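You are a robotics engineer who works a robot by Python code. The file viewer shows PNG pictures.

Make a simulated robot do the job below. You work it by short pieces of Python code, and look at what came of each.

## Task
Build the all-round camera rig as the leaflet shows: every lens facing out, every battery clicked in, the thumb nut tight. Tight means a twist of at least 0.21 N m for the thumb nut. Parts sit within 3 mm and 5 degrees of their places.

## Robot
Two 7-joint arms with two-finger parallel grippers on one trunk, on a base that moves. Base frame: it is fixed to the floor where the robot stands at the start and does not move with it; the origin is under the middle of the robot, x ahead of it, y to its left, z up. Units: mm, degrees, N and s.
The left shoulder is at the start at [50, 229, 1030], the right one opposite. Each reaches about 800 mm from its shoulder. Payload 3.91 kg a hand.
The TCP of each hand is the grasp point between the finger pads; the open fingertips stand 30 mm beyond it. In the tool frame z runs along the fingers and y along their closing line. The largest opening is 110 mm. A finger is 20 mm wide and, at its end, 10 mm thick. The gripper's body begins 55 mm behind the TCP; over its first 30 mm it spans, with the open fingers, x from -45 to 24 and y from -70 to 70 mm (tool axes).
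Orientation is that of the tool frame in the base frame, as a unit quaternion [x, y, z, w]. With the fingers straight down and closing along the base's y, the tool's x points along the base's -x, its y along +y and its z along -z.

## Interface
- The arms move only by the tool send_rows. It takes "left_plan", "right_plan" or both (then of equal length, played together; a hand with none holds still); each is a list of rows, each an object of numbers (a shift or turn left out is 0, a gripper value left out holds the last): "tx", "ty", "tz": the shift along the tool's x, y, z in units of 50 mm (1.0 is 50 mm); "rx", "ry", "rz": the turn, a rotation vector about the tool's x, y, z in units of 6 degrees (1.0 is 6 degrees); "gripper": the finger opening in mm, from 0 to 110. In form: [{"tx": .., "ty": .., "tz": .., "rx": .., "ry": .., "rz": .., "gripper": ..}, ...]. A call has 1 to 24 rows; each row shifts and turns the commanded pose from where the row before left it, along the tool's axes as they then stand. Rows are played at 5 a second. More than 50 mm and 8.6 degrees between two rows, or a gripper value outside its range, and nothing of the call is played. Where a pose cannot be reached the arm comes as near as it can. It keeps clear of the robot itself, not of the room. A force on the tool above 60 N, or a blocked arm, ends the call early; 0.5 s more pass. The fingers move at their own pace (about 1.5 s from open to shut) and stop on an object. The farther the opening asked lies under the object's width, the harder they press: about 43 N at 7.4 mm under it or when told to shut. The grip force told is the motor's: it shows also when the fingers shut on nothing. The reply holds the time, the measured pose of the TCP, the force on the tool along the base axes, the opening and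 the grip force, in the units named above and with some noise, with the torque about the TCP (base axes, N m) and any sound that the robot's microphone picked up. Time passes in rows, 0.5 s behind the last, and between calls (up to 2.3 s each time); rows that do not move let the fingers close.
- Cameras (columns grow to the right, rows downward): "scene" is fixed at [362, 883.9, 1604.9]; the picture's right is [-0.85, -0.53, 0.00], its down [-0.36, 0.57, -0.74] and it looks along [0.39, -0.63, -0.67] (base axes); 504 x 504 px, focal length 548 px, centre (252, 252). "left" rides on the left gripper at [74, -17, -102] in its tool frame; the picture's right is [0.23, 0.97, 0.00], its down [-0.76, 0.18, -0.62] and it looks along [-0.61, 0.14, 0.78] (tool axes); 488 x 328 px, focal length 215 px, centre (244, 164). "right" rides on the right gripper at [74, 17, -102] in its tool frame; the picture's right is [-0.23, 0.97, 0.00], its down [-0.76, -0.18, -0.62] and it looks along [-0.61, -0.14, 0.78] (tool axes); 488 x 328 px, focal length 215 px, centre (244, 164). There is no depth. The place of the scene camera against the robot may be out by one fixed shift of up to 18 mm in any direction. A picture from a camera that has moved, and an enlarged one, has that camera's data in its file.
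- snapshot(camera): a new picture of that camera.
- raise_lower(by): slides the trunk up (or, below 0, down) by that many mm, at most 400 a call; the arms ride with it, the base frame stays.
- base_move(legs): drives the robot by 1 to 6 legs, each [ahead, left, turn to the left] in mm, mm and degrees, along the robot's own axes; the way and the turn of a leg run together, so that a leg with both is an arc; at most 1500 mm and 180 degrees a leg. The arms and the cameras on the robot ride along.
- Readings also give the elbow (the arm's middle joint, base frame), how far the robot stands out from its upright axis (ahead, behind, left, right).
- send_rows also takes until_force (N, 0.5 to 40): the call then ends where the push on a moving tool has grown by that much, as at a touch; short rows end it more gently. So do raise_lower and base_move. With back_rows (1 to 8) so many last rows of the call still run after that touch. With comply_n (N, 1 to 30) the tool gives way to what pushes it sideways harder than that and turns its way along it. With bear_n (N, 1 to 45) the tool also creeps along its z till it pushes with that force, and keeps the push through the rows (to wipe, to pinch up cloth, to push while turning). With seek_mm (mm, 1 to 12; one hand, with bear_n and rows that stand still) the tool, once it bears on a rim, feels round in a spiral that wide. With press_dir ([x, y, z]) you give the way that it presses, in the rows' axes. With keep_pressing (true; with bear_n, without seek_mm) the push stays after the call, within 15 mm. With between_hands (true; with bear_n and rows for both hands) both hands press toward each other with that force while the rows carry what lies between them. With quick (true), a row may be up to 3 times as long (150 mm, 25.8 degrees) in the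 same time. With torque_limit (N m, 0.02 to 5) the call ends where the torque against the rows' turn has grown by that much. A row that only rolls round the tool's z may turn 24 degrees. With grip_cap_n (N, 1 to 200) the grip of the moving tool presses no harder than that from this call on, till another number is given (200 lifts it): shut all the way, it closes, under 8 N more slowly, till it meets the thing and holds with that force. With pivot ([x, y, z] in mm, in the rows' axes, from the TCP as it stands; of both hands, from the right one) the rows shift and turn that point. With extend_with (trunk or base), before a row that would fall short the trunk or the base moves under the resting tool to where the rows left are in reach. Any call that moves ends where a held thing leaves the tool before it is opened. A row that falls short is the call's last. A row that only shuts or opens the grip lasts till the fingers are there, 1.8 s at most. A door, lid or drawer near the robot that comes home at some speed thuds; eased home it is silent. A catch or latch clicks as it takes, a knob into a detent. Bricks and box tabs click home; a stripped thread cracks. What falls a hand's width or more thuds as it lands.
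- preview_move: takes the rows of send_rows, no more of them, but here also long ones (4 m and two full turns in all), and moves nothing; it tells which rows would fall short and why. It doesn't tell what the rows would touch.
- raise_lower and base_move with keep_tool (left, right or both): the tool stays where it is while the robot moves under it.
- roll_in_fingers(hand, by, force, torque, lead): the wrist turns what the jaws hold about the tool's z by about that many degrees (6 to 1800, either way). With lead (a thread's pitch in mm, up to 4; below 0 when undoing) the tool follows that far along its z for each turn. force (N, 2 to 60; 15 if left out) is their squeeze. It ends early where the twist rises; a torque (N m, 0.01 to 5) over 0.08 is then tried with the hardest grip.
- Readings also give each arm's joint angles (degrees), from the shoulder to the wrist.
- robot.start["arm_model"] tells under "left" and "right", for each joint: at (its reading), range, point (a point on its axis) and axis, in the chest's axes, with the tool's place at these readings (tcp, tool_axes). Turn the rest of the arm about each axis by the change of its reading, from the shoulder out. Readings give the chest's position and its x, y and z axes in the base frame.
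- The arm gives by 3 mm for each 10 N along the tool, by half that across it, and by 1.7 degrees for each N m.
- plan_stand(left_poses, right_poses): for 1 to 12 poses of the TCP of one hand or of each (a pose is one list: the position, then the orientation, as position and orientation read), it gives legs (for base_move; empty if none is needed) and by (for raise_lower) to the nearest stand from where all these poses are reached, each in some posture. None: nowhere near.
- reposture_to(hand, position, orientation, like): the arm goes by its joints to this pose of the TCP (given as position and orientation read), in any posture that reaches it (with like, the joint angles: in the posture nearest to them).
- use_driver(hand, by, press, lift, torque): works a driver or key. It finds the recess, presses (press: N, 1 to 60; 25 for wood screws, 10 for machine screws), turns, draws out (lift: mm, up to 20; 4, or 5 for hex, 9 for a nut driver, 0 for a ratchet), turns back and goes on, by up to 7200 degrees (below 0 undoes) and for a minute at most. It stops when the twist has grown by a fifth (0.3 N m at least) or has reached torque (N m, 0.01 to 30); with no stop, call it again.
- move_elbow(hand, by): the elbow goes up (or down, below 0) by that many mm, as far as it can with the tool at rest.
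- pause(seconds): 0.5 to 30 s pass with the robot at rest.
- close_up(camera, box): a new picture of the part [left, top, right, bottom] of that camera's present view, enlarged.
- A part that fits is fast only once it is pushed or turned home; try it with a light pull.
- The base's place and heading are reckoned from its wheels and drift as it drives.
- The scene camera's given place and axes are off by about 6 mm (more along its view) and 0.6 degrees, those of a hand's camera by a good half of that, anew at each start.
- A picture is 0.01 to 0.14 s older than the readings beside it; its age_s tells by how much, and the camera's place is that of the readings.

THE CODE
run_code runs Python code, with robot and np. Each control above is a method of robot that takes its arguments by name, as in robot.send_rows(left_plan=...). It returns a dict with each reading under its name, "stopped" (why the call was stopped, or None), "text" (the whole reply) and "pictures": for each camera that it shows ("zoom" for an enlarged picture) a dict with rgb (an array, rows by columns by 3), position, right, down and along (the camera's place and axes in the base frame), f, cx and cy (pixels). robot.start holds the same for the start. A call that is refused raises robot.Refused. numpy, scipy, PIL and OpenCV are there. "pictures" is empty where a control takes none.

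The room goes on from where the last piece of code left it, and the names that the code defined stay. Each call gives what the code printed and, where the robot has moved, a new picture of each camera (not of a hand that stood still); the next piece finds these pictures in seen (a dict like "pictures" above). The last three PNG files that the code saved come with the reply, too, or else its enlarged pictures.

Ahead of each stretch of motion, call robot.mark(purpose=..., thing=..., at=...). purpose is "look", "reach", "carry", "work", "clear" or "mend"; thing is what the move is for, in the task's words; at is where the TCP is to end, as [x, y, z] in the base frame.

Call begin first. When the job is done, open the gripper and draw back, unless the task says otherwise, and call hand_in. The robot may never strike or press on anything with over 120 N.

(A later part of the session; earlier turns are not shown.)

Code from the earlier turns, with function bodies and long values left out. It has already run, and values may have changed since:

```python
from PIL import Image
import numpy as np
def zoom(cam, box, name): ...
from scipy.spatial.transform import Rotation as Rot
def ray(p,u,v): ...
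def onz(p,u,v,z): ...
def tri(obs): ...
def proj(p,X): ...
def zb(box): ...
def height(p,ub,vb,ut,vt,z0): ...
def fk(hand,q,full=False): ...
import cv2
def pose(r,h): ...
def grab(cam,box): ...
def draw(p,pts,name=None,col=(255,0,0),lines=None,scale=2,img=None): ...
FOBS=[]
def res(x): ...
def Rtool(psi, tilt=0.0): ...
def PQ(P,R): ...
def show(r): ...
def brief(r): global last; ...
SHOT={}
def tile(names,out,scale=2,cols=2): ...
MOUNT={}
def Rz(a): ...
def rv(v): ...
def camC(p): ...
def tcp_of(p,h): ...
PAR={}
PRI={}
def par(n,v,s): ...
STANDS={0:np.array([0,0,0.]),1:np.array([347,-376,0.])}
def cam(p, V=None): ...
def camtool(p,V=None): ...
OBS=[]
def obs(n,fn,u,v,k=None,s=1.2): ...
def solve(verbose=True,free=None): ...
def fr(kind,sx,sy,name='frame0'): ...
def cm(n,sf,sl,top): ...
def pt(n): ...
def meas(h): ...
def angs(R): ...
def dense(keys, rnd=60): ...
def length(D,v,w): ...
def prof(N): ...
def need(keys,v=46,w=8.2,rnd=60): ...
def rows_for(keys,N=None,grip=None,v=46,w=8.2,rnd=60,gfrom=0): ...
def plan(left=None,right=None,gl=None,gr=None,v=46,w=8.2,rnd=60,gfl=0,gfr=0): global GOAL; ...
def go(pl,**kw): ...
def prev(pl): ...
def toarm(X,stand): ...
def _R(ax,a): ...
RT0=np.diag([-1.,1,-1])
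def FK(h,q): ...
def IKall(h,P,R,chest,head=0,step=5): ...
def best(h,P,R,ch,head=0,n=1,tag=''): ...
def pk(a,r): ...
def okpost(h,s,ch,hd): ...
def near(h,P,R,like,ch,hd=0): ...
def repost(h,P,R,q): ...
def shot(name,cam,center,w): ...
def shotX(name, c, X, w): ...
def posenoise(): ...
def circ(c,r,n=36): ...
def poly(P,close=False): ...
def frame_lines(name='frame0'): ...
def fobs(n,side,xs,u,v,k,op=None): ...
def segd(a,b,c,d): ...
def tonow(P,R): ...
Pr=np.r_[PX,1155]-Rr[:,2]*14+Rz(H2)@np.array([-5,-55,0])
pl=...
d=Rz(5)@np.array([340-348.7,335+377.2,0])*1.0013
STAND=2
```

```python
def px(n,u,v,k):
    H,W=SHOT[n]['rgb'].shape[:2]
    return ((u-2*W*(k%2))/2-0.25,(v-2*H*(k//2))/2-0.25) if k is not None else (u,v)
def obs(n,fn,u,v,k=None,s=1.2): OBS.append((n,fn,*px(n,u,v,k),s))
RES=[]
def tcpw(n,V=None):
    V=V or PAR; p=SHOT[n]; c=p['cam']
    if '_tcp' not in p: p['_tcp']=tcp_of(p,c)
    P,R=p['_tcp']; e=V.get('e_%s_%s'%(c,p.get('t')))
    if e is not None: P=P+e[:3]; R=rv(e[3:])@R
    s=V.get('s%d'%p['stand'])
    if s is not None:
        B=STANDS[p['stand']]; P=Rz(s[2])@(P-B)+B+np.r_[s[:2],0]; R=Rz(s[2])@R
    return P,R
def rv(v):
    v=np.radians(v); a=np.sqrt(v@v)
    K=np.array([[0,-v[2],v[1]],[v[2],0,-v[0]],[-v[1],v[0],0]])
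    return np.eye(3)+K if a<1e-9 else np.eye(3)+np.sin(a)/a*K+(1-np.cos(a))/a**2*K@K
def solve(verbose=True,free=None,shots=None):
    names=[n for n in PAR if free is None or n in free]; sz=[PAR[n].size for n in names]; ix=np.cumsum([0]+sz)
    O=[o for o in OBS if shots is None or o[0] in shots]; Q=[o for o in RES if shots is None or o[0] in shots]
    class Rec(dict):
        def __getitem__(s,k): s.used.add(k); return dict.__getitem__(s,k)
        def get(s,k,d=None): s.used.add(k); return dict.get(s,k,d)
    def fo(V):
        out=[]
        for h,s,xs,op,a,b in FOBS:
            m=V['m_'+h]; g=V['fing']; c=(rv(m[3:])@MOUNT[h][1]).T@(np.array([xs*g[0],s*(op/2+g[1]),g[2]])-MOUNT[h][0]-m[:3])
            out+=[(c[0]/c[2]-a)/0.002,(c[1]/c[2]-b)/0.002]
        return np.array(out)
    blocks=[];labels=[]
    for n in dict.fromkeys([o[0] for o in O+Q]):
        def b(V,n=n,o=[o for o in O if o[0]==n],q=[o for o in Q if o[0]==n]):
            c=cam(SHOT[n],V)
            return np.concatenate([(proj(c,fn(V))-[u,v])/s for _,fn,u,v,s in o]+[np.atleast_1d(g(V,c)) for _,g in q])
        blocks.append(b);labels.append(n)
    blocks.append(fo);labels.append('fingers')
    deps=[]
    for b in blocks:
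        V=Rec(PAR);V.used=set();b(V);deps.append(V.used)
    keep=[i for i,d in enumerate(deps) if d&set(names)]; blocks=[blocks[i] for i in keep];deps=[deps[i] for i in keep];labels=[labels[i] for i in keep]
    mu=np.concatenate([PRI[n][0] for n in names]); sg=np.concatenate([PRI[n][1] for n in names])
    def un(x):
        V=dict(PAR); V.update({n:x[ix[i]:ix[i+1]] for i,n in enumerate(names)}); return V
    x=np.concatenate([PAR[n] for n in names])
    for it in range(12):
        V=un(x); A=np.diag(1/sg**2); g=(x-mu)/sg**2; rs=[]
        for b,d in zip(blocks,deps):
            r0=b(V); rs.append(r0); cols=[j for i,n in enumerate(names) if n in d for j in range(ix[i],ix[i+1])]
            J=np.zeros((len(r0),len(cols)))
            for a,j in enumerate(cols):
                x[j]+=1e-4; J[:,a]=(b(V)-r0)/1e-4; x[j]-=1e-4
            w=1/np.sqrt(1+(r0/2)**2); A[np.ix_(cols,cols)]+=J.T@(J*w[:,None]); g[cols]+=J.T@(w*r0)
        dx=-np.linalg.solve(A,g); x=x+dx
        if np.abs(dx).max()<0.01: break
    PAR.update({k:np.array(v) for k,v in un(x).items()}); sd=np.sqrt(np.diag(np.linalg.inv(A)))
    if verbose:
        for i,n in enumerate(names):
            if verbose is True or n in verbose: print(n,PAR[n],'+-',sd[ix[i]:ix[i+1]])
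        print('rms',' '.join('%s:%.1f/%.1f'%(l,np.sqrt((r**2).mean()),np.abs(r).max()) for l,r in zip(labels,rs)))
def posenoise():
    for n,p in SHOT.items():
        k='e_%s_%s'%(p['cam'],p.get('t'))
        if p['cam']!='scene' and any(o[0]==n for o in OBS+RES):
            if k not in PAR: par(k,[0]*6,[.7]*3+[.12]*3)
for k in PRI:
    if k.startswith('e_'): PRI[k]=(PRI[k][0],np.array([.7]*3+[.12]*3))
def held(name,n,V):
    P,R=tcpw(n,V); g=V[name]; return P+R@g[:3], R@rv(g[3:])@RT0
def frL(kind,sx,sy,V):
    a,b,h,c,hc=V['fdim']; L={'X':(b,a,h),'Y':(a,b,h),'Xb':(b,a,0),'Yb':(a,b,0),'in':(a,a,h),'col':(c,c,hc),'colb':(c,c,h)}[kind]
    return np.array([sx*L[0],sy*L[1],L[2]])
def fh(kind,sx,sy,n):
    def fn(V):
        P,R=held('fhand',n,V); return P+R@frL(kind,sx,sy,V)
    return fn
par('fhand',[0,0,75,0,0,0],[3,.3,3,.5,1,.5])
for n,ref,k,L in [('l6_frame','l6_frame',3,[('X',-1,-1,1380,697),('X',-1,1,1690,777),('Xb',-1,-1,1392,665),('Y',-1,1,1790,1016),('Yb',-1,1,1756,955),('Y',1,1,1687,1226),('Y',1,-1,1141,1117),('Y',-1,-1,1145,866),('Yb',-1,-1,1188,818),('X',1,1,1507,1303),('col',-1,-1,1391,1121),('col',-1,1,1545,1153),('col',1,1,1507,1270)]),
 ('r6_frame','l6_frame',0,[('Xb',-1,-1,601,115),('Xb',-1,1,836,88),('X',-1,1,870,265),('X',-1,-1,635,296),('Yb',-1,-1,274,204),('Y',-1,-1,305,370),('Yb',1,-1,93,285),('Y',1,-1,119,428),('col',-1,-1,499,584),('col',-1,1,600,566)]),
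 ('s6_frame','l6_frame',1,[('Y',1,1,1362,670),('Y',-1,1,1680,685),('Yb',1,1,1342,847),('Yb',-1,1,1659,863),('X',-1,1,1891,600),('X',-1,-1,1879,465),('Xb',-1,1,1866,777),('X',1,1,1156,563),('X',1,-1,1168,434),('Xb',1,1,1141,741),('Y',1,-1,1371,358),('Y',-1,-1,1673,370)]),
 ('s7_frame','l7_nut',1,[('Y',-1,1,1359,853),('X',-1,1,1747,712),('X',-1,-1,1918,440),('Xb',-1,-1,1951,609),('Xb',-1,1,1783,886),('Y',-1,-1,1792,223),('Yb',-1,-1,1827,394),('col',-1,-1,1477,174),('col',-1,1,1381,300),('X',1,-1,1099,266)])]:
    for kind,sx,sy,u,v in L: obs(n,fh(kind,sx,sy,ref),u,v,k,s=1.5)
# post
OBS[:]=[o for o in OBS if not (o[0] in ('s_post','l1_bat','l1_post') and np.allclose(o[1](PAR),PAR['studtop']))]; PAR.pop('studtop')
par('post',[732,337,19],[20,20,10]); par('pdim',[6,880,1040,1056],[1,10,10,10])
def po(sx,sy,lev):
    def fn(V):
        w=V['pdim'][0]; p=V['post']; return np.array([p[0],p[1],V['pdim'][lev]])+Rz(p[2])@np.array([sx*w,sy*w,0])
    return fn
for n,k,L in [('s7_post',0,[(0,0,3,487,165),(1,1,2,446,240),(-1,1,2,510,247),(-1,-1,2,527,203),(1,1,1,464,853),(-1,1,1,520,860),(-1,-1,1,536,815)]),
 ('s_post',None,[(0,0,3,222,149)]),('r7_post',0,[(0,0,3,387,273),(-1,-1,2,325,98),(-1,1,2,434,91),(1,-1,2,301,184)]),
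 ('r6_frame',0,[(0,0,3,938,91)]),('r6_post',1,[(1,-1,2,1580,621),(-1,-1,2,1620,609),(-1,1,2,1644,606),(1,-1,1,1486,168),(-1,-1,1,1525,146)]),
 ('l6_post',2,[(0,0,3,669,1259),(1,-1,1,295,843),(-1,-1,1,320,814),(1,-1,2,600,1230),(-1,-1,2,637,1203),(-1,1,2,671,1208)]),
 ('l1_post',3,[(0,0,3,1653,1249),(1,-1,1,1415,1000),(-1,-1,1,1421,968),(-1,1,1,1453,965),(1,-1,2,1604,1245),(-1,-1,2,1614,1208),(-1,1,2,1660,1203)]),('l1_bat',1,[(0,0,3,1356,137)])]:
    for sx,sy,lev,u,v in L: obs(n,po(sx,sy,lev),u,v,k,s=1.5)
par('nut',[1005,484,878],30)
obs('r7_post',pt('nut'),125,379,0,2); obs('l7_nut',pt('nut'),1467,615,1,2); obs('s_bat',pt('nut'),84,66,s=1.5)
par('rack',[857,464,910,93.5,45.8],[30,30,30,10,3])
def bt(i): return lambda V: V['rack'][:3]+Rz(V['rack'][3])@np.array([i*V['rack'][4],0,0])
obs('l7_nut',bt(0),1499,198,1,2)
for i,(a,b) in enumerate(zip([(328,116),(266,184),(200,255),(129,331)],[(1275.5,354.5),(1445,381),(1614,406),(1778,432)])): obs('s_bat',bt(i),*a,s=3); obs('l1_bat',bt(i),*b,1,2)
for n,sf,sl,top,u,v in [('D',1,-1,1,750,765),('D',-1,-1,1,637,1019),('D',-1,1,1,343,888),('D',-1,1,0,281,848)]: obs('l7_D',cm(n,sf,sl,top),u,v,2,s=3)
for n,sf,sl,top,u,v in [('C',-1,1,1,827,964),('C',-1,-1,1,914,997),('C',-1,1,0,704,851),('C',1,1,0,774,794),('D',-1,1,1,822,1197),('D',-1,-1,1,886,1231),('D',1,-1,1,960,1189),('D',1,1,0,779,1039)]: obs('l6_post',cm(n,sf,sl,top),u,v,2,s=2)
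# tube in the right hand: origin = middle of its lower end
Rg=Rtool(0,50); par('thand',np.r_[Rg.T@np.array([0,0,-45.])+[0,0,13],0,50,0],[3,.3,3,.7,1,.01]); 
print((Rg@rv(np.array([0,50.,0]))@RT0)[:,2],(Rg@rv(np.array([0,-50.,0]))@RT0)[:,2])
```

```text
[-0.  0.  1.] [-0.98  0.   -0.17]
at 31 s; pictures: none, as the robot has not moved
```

```python
par('tdim',[13.6,69.5],[.3,1])
def sil(n,axisfn,u,v,k,s=0.2):
    u,v=px(n,u,v,k)
    def g(V,c):
        P,a,r=axisfn(V); o,d=ray(c,u,v); m=np.cross(d,a); m/=np.linalg.norm(m); return (abs((P-o)@m)-r)/s
    RES.append((n,g))
def rim(n,axisfn,h,u,v,k,s=1.5):
    u,v=px(n,u,v,k); th=np.linspace(0,2*np.pi,361)
    def g(V,c):
        P,a,r=axisfn(V); e1=np.cross(a,[0.3,1,0.1]); e1/=np.linalg.norm(e1); e2=np.cross(a,e1)
        q=proj(c,P+a*h(V)+r*(np.outer(np.cos(th),e1)+np.outer(np.sin(th),e2))); i=np.argmin(((q[:-1]-[u,v])**2).sum(1))
        t=q[i+1]-q[i-1 if i else -2]; t/=np.linalg.norm(t); w=np.array([u,v])-q[i]; return (t[0]*w[1]-t[1]*w[0])/s
    RES.append((n,g))
def tubeax(ref):
    def f(V):
        P,R=held('thand',ref,V); return P,R[:,2],V['tdim'][0]
    return f
ta=tubeax('r7_tube'); top=lambda V:V['tdim'][1]; bot=lambda V:0
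for u,v in [(390,232),(622,236),(506,171),(506,296),(425,188),(590,279)]: rim('s7_tube',ta,top,u,v,0)
for u,v in [(384,450),(379,700),(597,680),(603,570)]: sil('s7_tube',ta,u,v,0)
rim('s7_tube',ta,bot,485,770,0)
for u,v in [(1308,760),(1346,990),(1401,1290),(1522,725),(1561,940)]: sil('r7_tube',ta,u,v,3)
for u,v in [(1440,685),(1360,700),(1500,694)]: rim('r7_tube',ta,bot,u,v,3)
for u,v in [(1420,1301),(1500,1291),(1590,1271)]: rim('r7_tube',ta,top,u,v,3)
posenoise(); solve()
P,R=held('thand','r7_tube',PAR); print(P,R[:,2])
def tube_lines(ref):
    P,R=held('thand',ref,PAR); r,L=PAR['tdim']
    return poly([P+R@q for q in circ([0,0,0],r)])+poly([P+R@q for q in circ([0,0,L],r)])
def post_lines():
    g=lambda a,b,l: po(a,b,l)(PAR); C=[(1,1),(-1,1),(-1,-1),(1,-1)]
    return poly([g(a,b,2) for a,b in C],True)+[(g(a,b,1),g(a,b,2)) for a,b in C]+poly(circ(g(0,0,3),2.9,18))
tile([draw(cam(SHOT['s7_tube']),[],lines=tube_lines('r7_tube')),draw(cam(SHOT['r7_tube']),[],lines=tube_lines('r7_tube'))],'z1.png',scale=1)
```

```text
m_left [ 3.75 -0.21 -5.16 -0.05 -0.12 -0.24] +- [0.42 0.29 0.6  0.07 0.09 0.09]
m_right [-3.84  0.78  3.54  0.05 -0.01  0.38] +- [0.42 0.36 0.59 0.1  0.11 0.1 ]
m_scene [ 7.24 -3.03 -1.98  0.74  0.22  0.24] +- [4.31 2.26 1.35 0.04 0.08 0.26]
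fing [ 9.68  0.48 29.92] +- [0.12 0.21 0.29]
s1 [ 4.11 -0.34  0.16] +- [2.42 1.97 0.26]
T [859.94] +- [0.7]
frame0 [ 755.59 -305.15   21.55] +- [2.24 1.47 0.27]
fdim [24.27 56.8  29.42 11.55 71.69] +- [0.07 0.11 0.17 0.07 0.24]
cdim [13.36 20.35 56.09] +- [0.12 0.12 0.33]
camA [687.05  -3.44 115.84] +- [1.68 1.28 0.55]
camB [730.3  129.32 107.61] +- [1.78 1.36 0.68]
camC [641.23 495.94 196.27] +- [2.75 1.49 0.58]
camD [692.42 619.17 188.71] +- [3.22 1.62 0.56]
tubetop [ 716.06 -803.58  929.19] +- [4.11 1.66 0.82]
hub [840.55 145.75 874.16] +- [1.94 1.67 1.09]
e_right_7.0 [-0.15  0.13  0.75 -0.03  0.08 -0.  ] +- [0.61 0.6  0.61 0.09 0.1  0.09]
e_left_7.0 [ 0.15  0.05 -0.67  0.06  0.03 -0.01] +- [0.56 0.58 0.47 0.07 0.09 0.07]
e_right_0.0 [-0.11 -0.01 -0.21 -0.    0.04 -0.02] +- [0.69 0.69 0.68 0.12 0.12 0.12]
e_right_13.4 [-0.15  0.24 -0.09  0.01  0.01  0.01] +- [0.64 0.67 0.64 0.12 0.12 0.12]
e_left_16.9 [ 0.35 -0.2   0.66  0.04 -0.06  0.08] +- [0.51 0.48 0.52 0.08 0.1  0.07]
e_left_18.7 [ 0.47 -0.11  0.23 -0.   -0.03  0.  ] +- [0.45 0.44 0.53 0.11 0.11 0.1 ]
s2 [-2.46  5.1  -0.14] +- [2.31 2.3  0.29]
fhand [ 0.13 -0.03 76.87 -0.    0.29 -0.13] +- [0.37 0.18 0.62 0.13 0.15 0.13]
post [733.29 337.92  19.44] +- [2.24 1.41 1.11]
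pdim [   5.53  887.79 1042.39 1055.6 ] +- [0.09 0.8  0.6  0.6 ]
nut [1006.57  482.95  875.51] +- [3.12 2.36 1.77]
rack [857.64 462.79 907.71  93.41  45.79] +- [2.77 1.83 0.99 0.51 0.36]
thand [34.35  0.03 42.05 -0.01 49.9   0.  ] +- [0.37 0.18 0.72 0.23 0.24 0.01]
tdim [13.9 69.8] +- [0.07 0.32]
e_right_24.9 [-0.2   0.18 -0.19  0.05 -0.08  0.01] +- [0.53 0.62 0.51 0.09 0.1  0.09]
e_left_24.9 [-0.4  -0.29  0.17 -0.06  0.   -0.04] +- [0.44 0.5  0.41 0.07 0.1  0.07]
e_right_31.2 [ 0.03  0.08 -0.97 -0.03 -0.03  0.  ] +- [0.62 0.6  0.48 0.11 0.11 0.11]
e_left_31.2 [-0.05 -0.06  0.31 -0.02  0.01 -0.01] +- [0.62 0.6  0.51 0.09 0.09 0.11]
rms s_frame:0.7/1.7 r1_frame:0.6/1.7 l1_frame:0.5/1.7 s_AB:0.6/1.1 s_CD:0.9/2.0 r0_AB:0.5/0.9 l1_cross:0.5/0.9 l1_A:0.4/0.8 l1_CD:0.4/1.0 s_tube:0.2/0.3 r1_tube:0.3/0.3 s_post:0.2/0.2 r2_tube:0.1/0.1 l2_frame:0.3/1.0 l2_AB:0.3/0.7 l3_frame:0.4/1.0 l6_frame:0.8/2.0 r6_frame:0.5/0.9 s6_frame:0.6/1.1 s7_frame:0.4/0.8 s7_post:0.7/1.5 r7_post:0.7/1.2 r6_post:0.4/0.7 l6_post:0.5/1.6 l1_post:0.5/1.3 l1_bat:0.3/0.8 l7_nut:0.5/0.9 s_bat:0.1/0.2 l7_D:0.5/0.9 s7_tube:0.4/0.7 r7_tube:0.5/0.9 fingers:0.4/1.0
[ 709.24  275.77 1108.95] [-0.01  0.    1.  ]
at 31 s; pictures: none, as the robot has not moved
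```

```python
def meas(h):
    # TCP in the fitted world frame; uses the picture-based correction if this moment was fitted
    p=robot.snapshot(camera=h)['pictures'][h]; p.update(cam=h,stand=STAND,t=last['t']); SHOT['_now']=p
    P,R=tcpw('_now')
    if 'e_%s_%s'%(h,last['t']) not in PAR:
        P1,R1=pose(last,h); s=PAR['s%d'%STAND]; B=STANDS[STAND]
        P=(P+Rz(s[2])@(P1-B)+B+np.r_[s[:2],0])/2; R=Rot.from_matrix([R,Rz(s[2])@R1]).mean().as_matrix()
    del SHOT['_now']
    return P,R
def tcp_for(name,Po,Ro):
    g=PAR[name]; R=Ro@(rv(g[3:])@RT0).T; return np.array(Po,float)-R@g[:3],R
def mark(purpose,thing,P): robot.mark(purpose=purpose,thing=thing,at=[float(x) for x in toarm(P,STAND)])
PX=PAR['post'][:2].copy()
hov=tcp_for('thand',np.r_[PX,1055.6+5],Rz(35.5)); via=(hov[0]+[0,-3,32],hov[1])
mark('carry','tube',tcp_for('thand',np.r_[PX,888],Rz(35.5))[0])
pl=plan(right=[via,hov],v=24,rnd=25)
r=go(pl)
shotX('r8_tube','right',np.r_[PX,1075],200); shotX('s8_tube','scene',np.r_[PX,1085],84)
ls=tube_lines('r8_tube')+post_lines()
tile([draw(cam(SHOT['s8_tube']),[],lines=ls),draw(cam(SHOT['r8_tube']),[],lines=ls)],'z1.png',scale=1)
```

```text
t 32.9 stopped: None
  left [783.5, 565.0, 1185.7] F [0.0, 0.8, -2.5] T [0.01, 0.02, -0.01] op 23.7 ff 42.7 q [108.3, 65.8, -84.9, 108.2, 104.5, -108.4, 69.9]
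  right [726.8, 329.0, 1116.8] F [0.8, -0.5, -0.6] T [0.01, 0.01, 0.02] op 27.0 ff 40.6 q [55.4, 11.1, -59.6, 127.4, 32.8, -92.0, 41.9]
   {"right joints allow a turn about the tool's z of": [110.0, -350.0], 'robot x, y, heading': [334.9, 317.9, -9.6], 'chest position': [336.5, 317.6, 1230.7]} {}
  err right [-1.08  1.6   2.  ] [ 0.33 -0.07 -0.  ] angs [35.49 50.15  0.22]
at 33 s; pictures: scene, right
```

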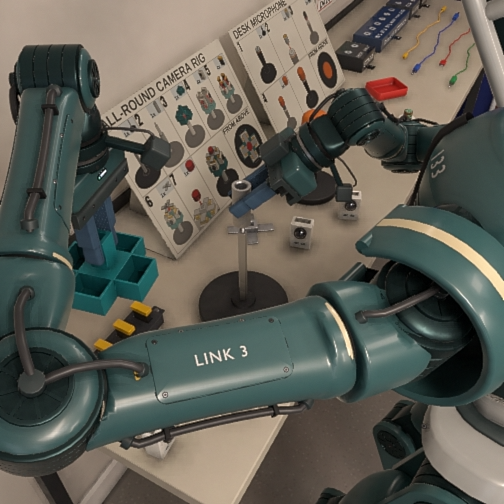

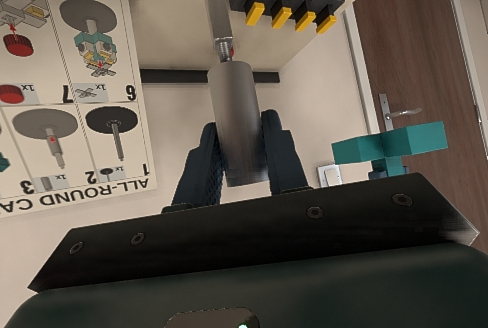

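```python
def tile(names,out,scale=2,cols=2):
    ims=[cv2.resize(SHOT[n]['rgb'],None,fx=2,fy=2,interpolation=cv2.INTER_CUBIC) if isinstance(n,str) else n for n in names]
    ims=[i[:,:976] for i in ims]; H=max(i.shape[0] for i in ims); rows=(len(ims)+1)//2
    big=np.zeros((H*rows,976*min(2,len(ims)),3),np.uint8)
    for k,i in enumerate(ims): big[(k//2)*H:(k//2)*H+i.shape[0],(k%2)*976:(k%2)*976+i.shape[1]]=i
    Image.fromarray(big).save(out)
def px(n,u,v,k):
    H,W=SHOT[n]['rgb'].shape[:2]
    return ((u-976*(k%2))/2-0.25,(v-2*H*(k//2))/2-0.25) if k is not None else (u,v)
def ov(n,ls,col=(255,0,0),gain=1.0):
    p=cam(SHOT[n]); im=cv2.resize(p['rgb'],None,fx=2,fy=2,interpolation=cv2.INTER_CUBIC)
    if gain!=1: im=(255*(im/255.)**(1/gain)).astype(np.uint8)
    for a,b in ls:
        A=proj(p,a)*2+.5;B=proj(p,b)*2+.5
        cv2.line(im,(int(A[0]*16),int(A[1]*16)),(int(B[0]*16),int(B[1]*16)),col,1,cv2.LINE_AA,4)
    return im
tile([ov('s8_tube',ls),ov('r8_tube',ls)],'z1.png')
```

```text
at 33 s; pictures: z1.png
```

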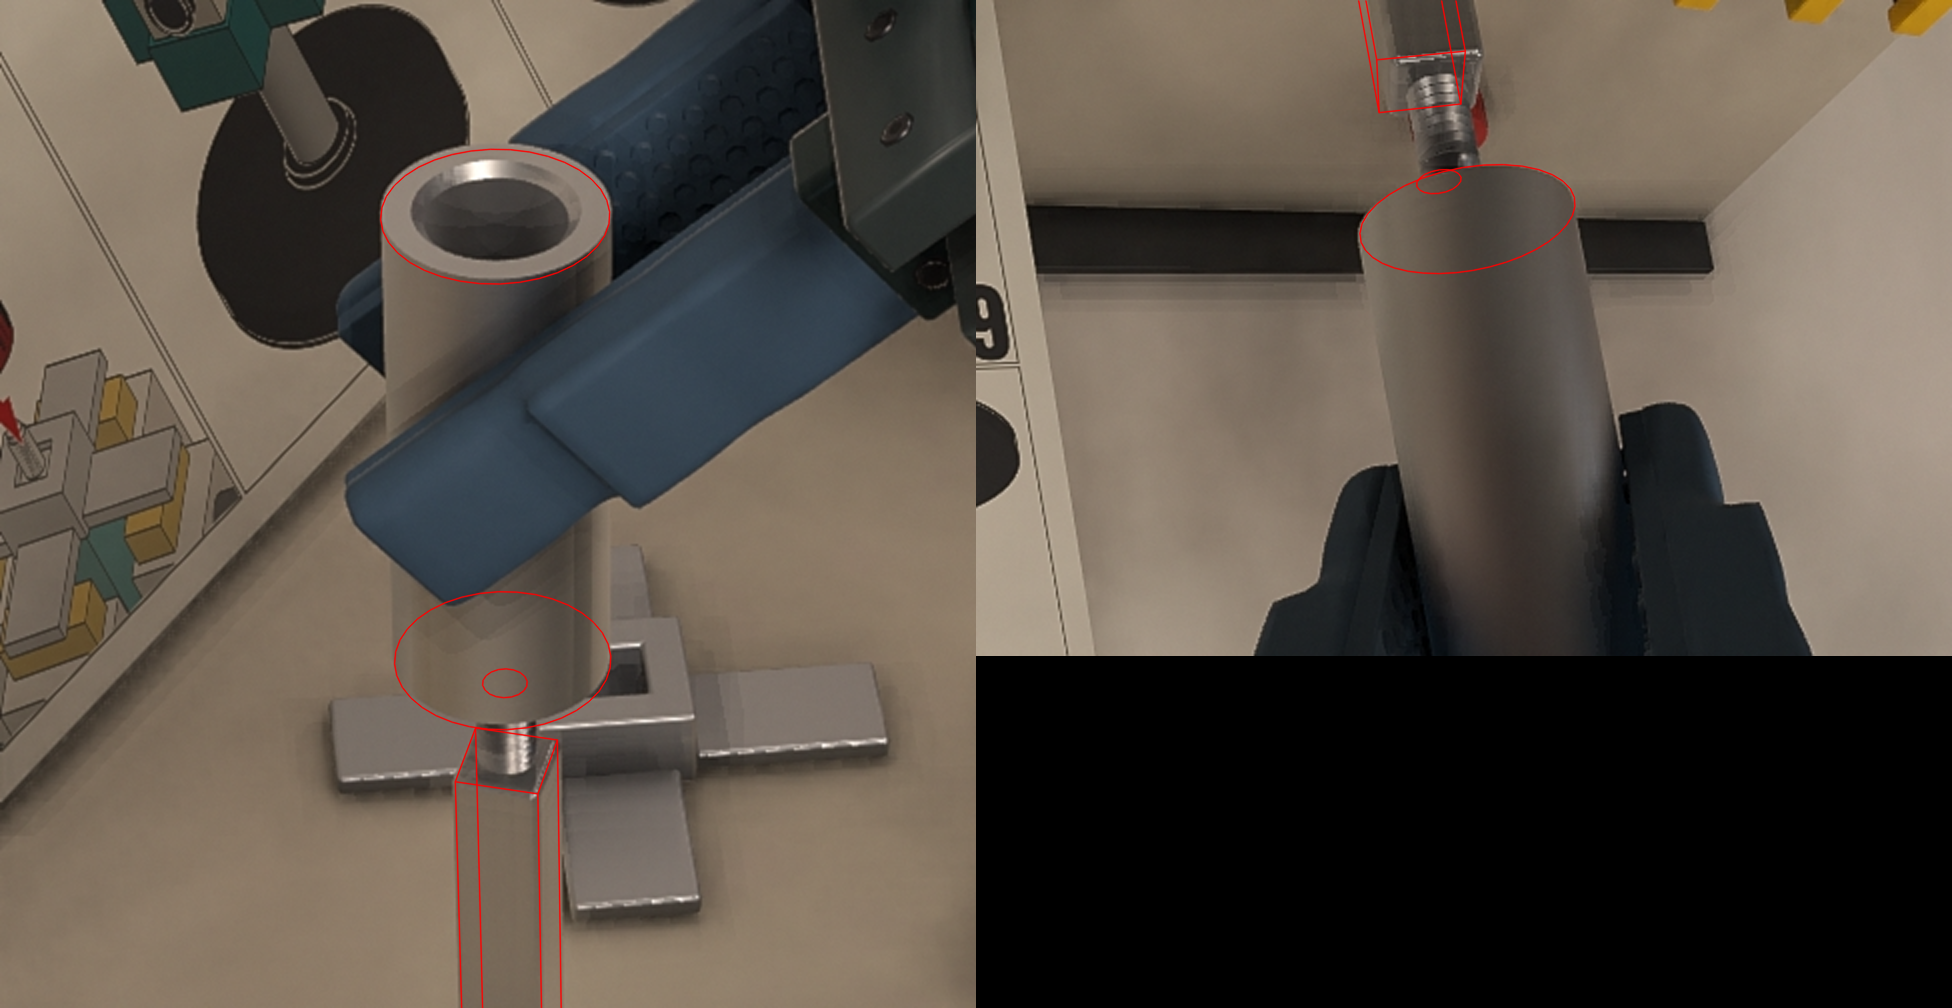

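```python
ta=tubeax('r8_tube')
for u,v in [(381,212),(611,211),(496,143),(496,279)]: rim('s8_tube',ta,top,u,v,0)
for u,v in [(391,620),(610,640)]: sil('s8_tube',ta,u,v,0)
rim('s8_tube',ta,bot,505,723,0)
for sx,sy,lev,u,v in [(-1,-1,2,1394,61),(-1,1,2,1482,52),(1,-1,2,1391,112)]: obs('r8_tube',po(sx,sy,lev),u,v,1,s=1.5)
posenoise(); solve(['post','pdim','e_right_32.9','thand','s2','m_right'])
P,R=held('thand','r8_tube',PAR); PX=PAR['post'][:2].copy(); print(P-np.r_[PX,PAR['pdim'][3]],R[:,2])
```

```text
m_right [-3.74  0.75  3.5   0.04 -0.04  0.38] +- [0.41 0.35 0.58 0.1  0.1  0.1 ]
s2 [-2.05  4.22 -0.12] +- [2.29 2.26 0.29]
post [733.23 337.83  19.03] +- [2.23 1.41 1.  ]
pdim [   5.53  888.13 1042.65 1055.84] +- [0.08 0.74 0.52 0.54]
thand [34.32  0.01 42.09  0.02 49.8  -0.  ] +- [0.36 0.18 0.68 0.22 0.19 0.01]
e_right_32.9 [ 0.55 -0.86 -0.32 -0.02 -0.04 -0.  ] +- [0.47 0.46 0.43 0.11 0.11 0.12]
rms s_frame:0.7/1.7 r1_frame:0.6/1.7 l1_frame:0.5/1.7 s_AB:0.6/1.1 s_CD:0.9/2.1 r0_AB:0.5/0.9 l1_cross:0.5/0.9 l1_A:0.4/0.8 l1_CD:0.4/1.0 s_tube:0.3/0.3 r1_tube:0.3/0.4 s_post:0.2/0.2 r2_tube:0.1/0.1 l2_frame:0.3/0.9 l2_AB:0.3/0.7 l3_frame:0.4/0.9 l6_frame:0.8/2.0 r6_frame:0.5/0.9 s6_frame:0.5/1.1 s7_frame:0.4/0.8 s7_post:0.7/1.6 r7_post:0.7/1.1 r6_post:0.3/0.6 l6_post:0.5/1.6 l1_post:0.5/1.4 l1_bat:0.3/0.8 l7_nut:0.5/0.8 s_bat:0.1/0.2 l7_D:0.5/1.0 r8_tube:0.5/0.7 s7_tube:0.4/0.6 r7_tube:0.5/1.0 s8_tube:0.4/0.7 fingers:0.4/1.0
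[-0.22  0.88  5.64] [-0. -0.  1.]
at 33 s; pictures: none, as the robot has not moved
```

```python
def lin(h,keys,step=25,grip=None):
    # straight pieces from the present pose through keys, in rows of at most step mm
    cur=meas(h); rows=[]
    for P,R in keys:
        P=np.array(P,float); w=Rot.from_matrix(cur[1].T@R).as_rotvec()
        n=max(1,int(np.ceil(np.linalg.norm(P-cur[0])/step)),int(np.ceil(np.degrees(np.linalg.norm(w))/8))); P0,R0=cur
        for i in range(n):
            nx=(P0+(P-P0)*(i+1)/n,R0@Rot.from_rotvec(w*(i+1)/n).as_matrix())
            t=cur[1].T@(nx[0]-cur[0])/50; r=np.degrees(w)/n/6
            row={a:round(float(b),5) for a,b in dict(tx=t[0],ty=t[1],tz=t[2],rx=r[0],ry=r[1],rz=r[2]).items()}
            if grip is not None: row['gripper']=float(grip)
            rows.append(row); cur=nx
    global GOAL; GOAL={h:cur}
    return {h+'_plan':rows}
K=lambda z: tcp_for('thand',np.r_[PX,z],Rz(35.5))
mark('carry','tube',K(888)[0])
r=go(lin('right',[K(1056),K(1000)],step=10),until_force=5)
print(last['text'][-600:])
```

```text
t 35.7 stopped: None
  left [783.5, 565.4, 1185.6] F [0.5, -0.4, -1.8] T [-0.03, 0.0, -0.02] op 23.7 ff 42.7 q [108.3, 65.8, -84.9, 108.2, 104.5, -108.4, 69.9]
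  right [727.6, 327.6, 1052.4] F [1.2, 3.2, 0.7] T [0.15, 0.0, 0.05] op 27.0 ff 41.0 q [48.2, 15.2, -65.3, 126.5, 25.2, -83.8, 40.7]
   {"right joints allow a turn about the tool's z of": [100.0, -340.0], 'robot x, y, heading': [334.9, 317.9, -9.6], 'chest position': [336.5, 318.0, 1230.8]} {}
  err right [ 0.4  -0.79 -0.34] [-0.04 -0.03  0.18] angs [35.68 49.8  -0.03]
.6, 1052.4]
right_orientation: [-0.279, 0.863, 0.129, 0.401]
right_wrist_force: [1.2, 3.2, 0.7]
right_ft_torque: [0.15, 0.0, 0.05]
right_opening: 27.0
right_finger_force: 41.0
right_joint angles: [48.2, 15.2, -65.3, 126.5, 25.2, -83.8, 40.7]
right_elbow: [566.8, -16.6, 1034.3]
right joints allow a turn about the tool's z of: [100.0, -340.0]
trunk travel left (down, up): [-450.0, 53.0]
robot x, y, heading: [334.9, 317.9, -9.6]
stands out: [450.0, 295.0, 568.0, 361.0]
chest position: [336.5, 318.0, 1230.8]
chest axes: [[0.9862, -0.1656, -0.0001], [0.1656, 0.9862, -0.0005], [0.0002, 0.0005, 1.0]]
at 36 s; pictures: scene, right
```

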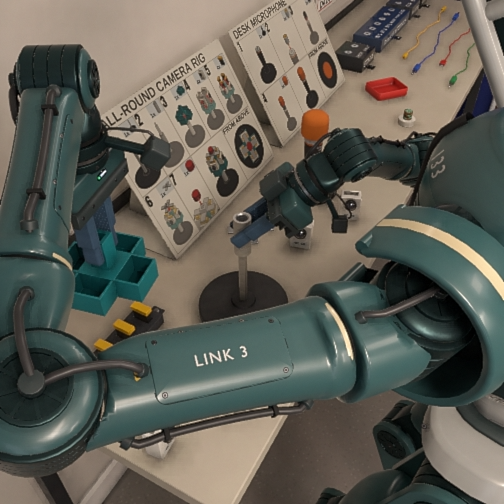

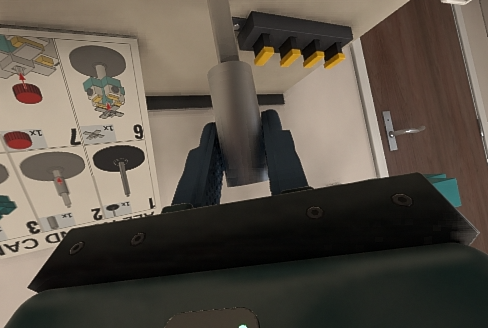

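```python
def rel(h,steps,step=10,grip=None):
    P,R=meas(h); keys=[]
    for d in steps: P=P+np.array(d,float); keys.append((P,R))
    return lin(h,keys,step,grip)
r=go(rel('right',[[0.2,0.7,-10],[0,0,-92],[0,0,-14]],step=8),until_force=6)
shotX('r9_tube','right',np.r_[PX,920],260); shotX('s9_tube','scene',np.r_[PX,930],90)
P,R=held('thand','r9_tube',PAR); print(P)
tile([ov('s9_tube',post_lines(),gain=1.4),ov('r9_tube',post_lines(),gain=1.4)],'z1.png')
```

```text
t 41.2 stopped: stopped in row 16 (right hand): the force on the tool changed by as much as was asked; the commanded pose now lies on the row's line, as far along as the tool got
  left [783.6, 565.2, 1185.6] F [0.2, -0.3, -0.9] T [0.0, 0.0, 0.01] op 23.7 ff 43.2 q [108.3, 65.8, -84.9, 108.2, 104.5, -108.4, 69.9]
  right [727.5, 328.0, 940.1] F [1.2, 1.6, 0.7] T [0.1, 0.0, 0.03] op 27.0 ff 40.9 q [37.0, 20.0, -73.4, 118.1, 11.8, -66.4, 40.5]
   {"right joints allow a turn about the tool's z of": [90.0, -310.0], 'robot x, y, heading': [334.9, 317.9, -9.6], 'chest position': [336.6, 317.8, 1230.9], 'stopped in row 16 (right hand)': "the force on the tool changed by as much as was asked; the commanded pose now lies on the row's line, as far along as the tool got"} {}
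  err right [-0.65 -0.1   3.09] [-0.04 -0.01 -0.12] angs [35.56 49.79 -0.08]
[732.75 337.99 886.79]
at 41 s; pictures: scene, right, z1.png
```

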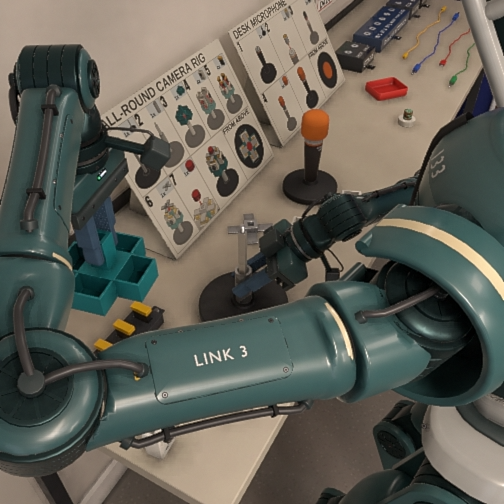

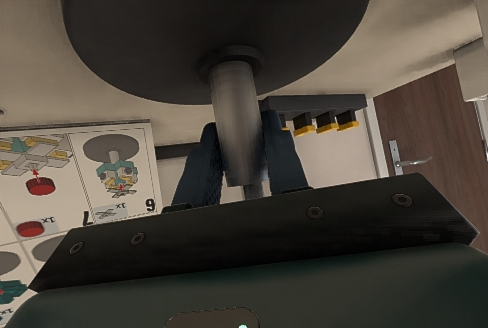

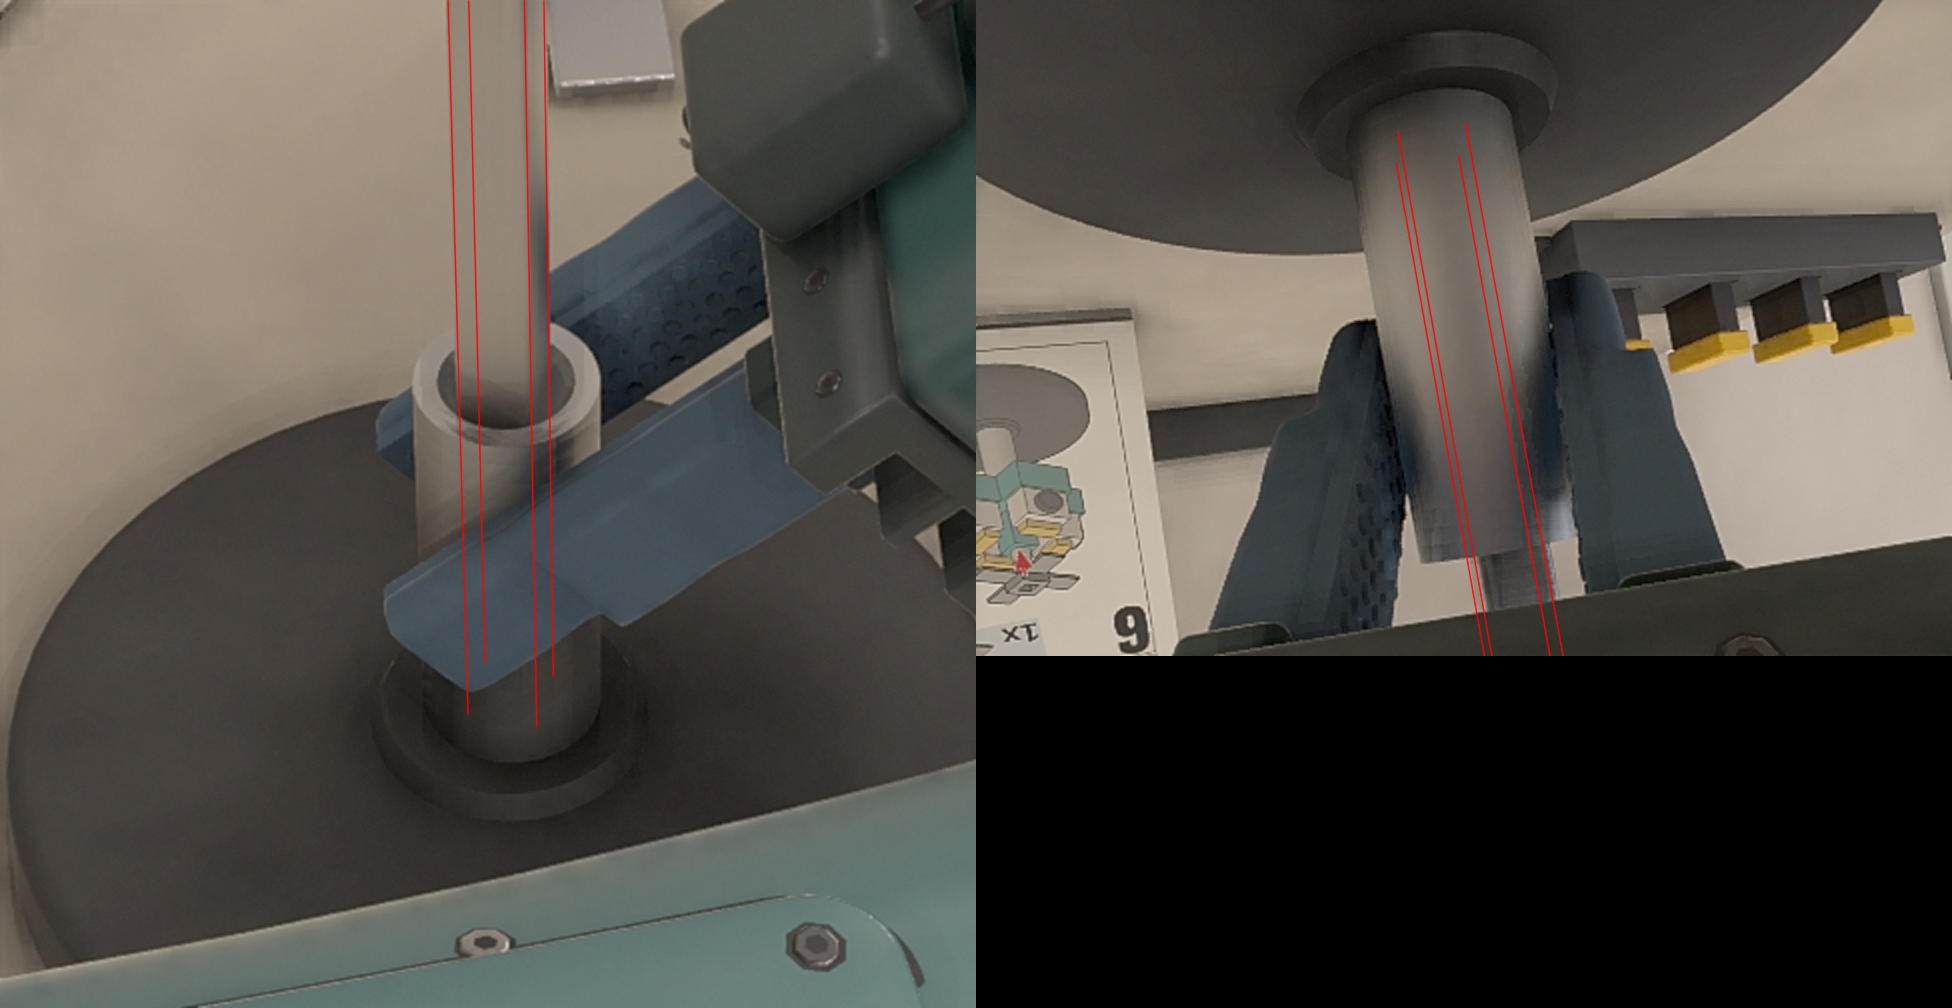

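```python
Pr0,Rr0=meas('right')
mark('clear','tube',Pr0)
r=robot.send_rows(right_plan=[dict(gripper=56)]); last=r
hovL=tcp_for('fhand',np.r_[PX,1055.8+9],Rz(19.1))
Pl0,Rl0=meas('left')
pl=plan(right=[(Pr0-Rr0[:,2]*85+[0,0,10],Rtool(37,50)),(np.array([700,185,1078.]),Rtool(76,50))],left=[(hovL[0]+[3,25,35],hovL[1]),hovL],rnd=40,v=32)
prev(pl)
```

```text
10 rows: every row is in reach
at 42 s; pictures: scene, right
```

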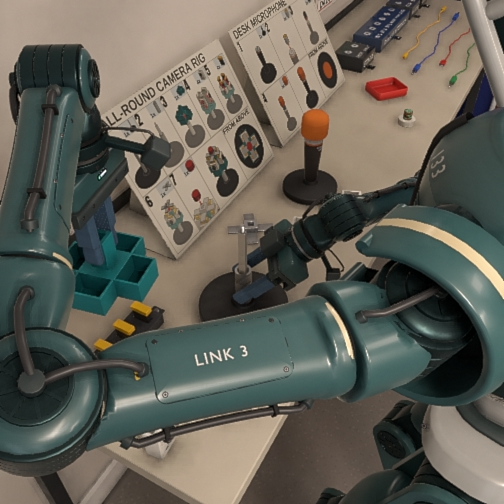

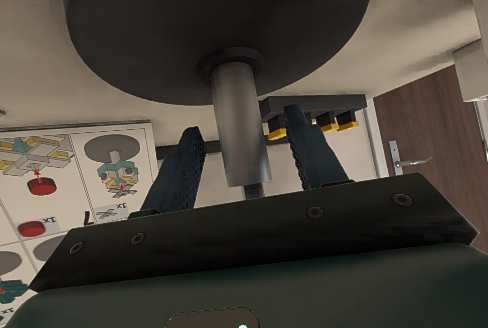

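```python
mark('carry','frame',hovL[0]-[0,0,107])
r=go(pl)
shotX('r10','right',np.r_[PX,1070],150); shotX('s10','scene',np.r_[PX,1070],110); shotX('l10','left',np.r_[PX,950],300)
def fhand_lines(ref):
    g=lambda k,a,b: fh(k,a,b,ref)(PAR)
    o=[]
    for X,Y in (('X','Y'),('Xb','Yb')):
        o+=[(g(X,s,1),g(X,s,-1)) for s in (1,-1)]+[(g(Y,1,s),g(Y,-1,s)) for s in (1,-1)]
    return o+poly([g('col',1,1),g('col',-1,1),g('col',-1,-1),g('col',1,-1)],True)
ls=fhand_lines('l10')+post_lines()
tile([ov('r10',ls),ov('l10',ls)],'z1.png')
```

```text
t 44.5 stopped: None
  left [735.1, 333.2, 1143.6] F [0.7, 0.0, -1.2] T [0.0, -0.04, 0.0] op 23.7 ff 43.0 q [104.7, 31.0, -88.0, 109.9, 105.0, -94.8, 108.2]
  right [703.2, 179.4, 1078.8] F [-1.0, -0.4, -0.4] T [0.0, -0.01, -0.05] op 56.0 ff 0.0 q [56.1, 53.5, -56.8, 123.0, 97.4, -58.7, -27.2]
   {"left joints allow a turn about the tool's z of": [280.0, -100.0], "right joints allow a turn about the tool's z of": [200.0, -140.0], 'robot x, y, heading': [334.9, 317.9, -9.6], 'chest position': [337.4, 318.2, 1231.2]} {}
  err left [-0.15 -1.32  0.61] [ 0.1   0.1  -0.12] angs [18.86  0.24  0.12]
  err right [ 0.76 -1.62  0.02] [0.08 0.19 0.11] angs [76.11 50.04  0.21]
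at 44 s; pictures: scene, right, left, z1.png
```

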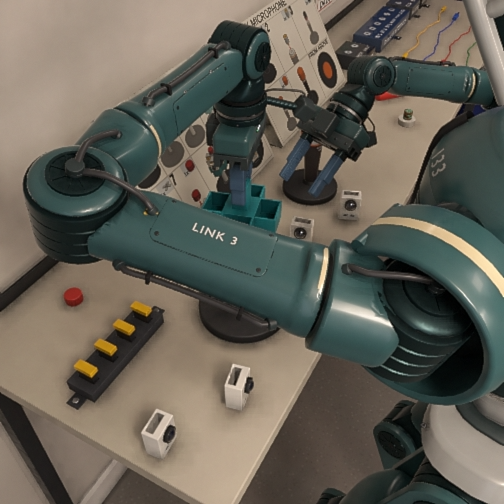

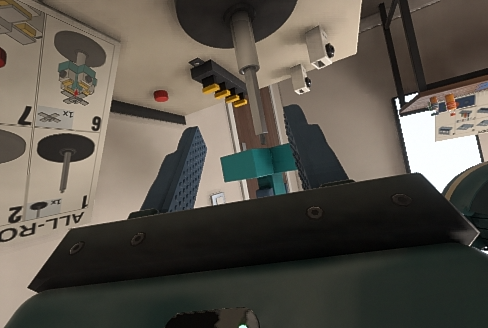

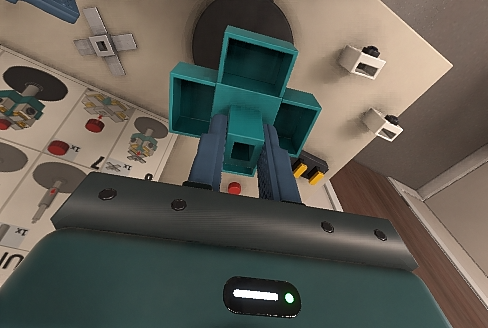

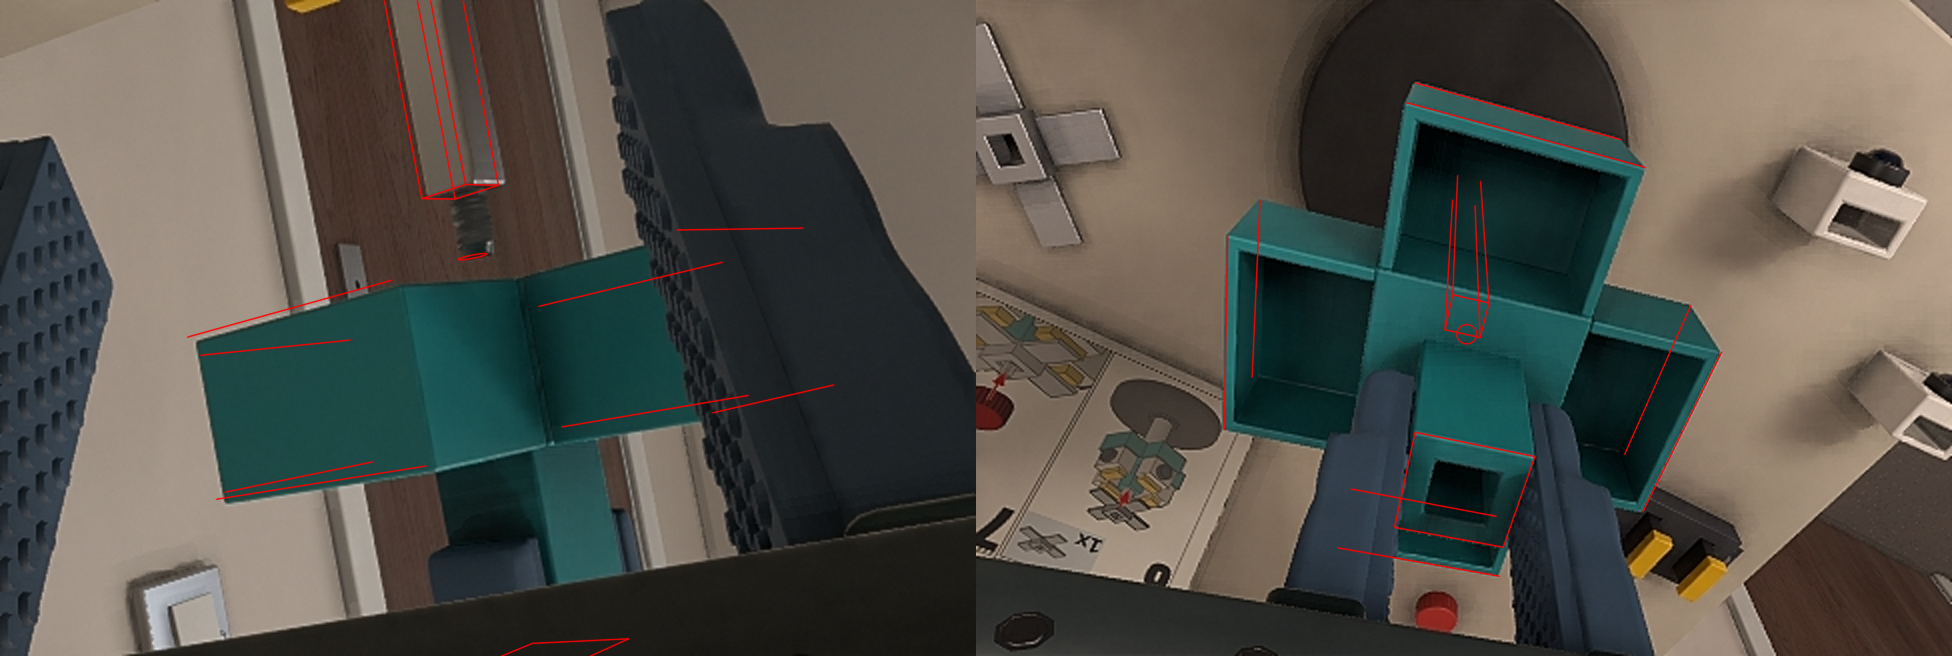

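```python
shot('s10','scene',(244,208),84); shot('r10b','right',(245,45),130); shot('l10b','left',(372,92),150); shot('l10c','left',(108,42),130); shot('r10c','right',(258,135),82)
tile([ov('s10',ls,gain=1.3)],'z1.png')
tile([ov('r10b',post_lines(),gain=1.3),'l10b','l10c',ov('r10c',[],gain=1.4)],'z2.png')
```

```text
at 44 s; pictures: z1.png, z2.png
```

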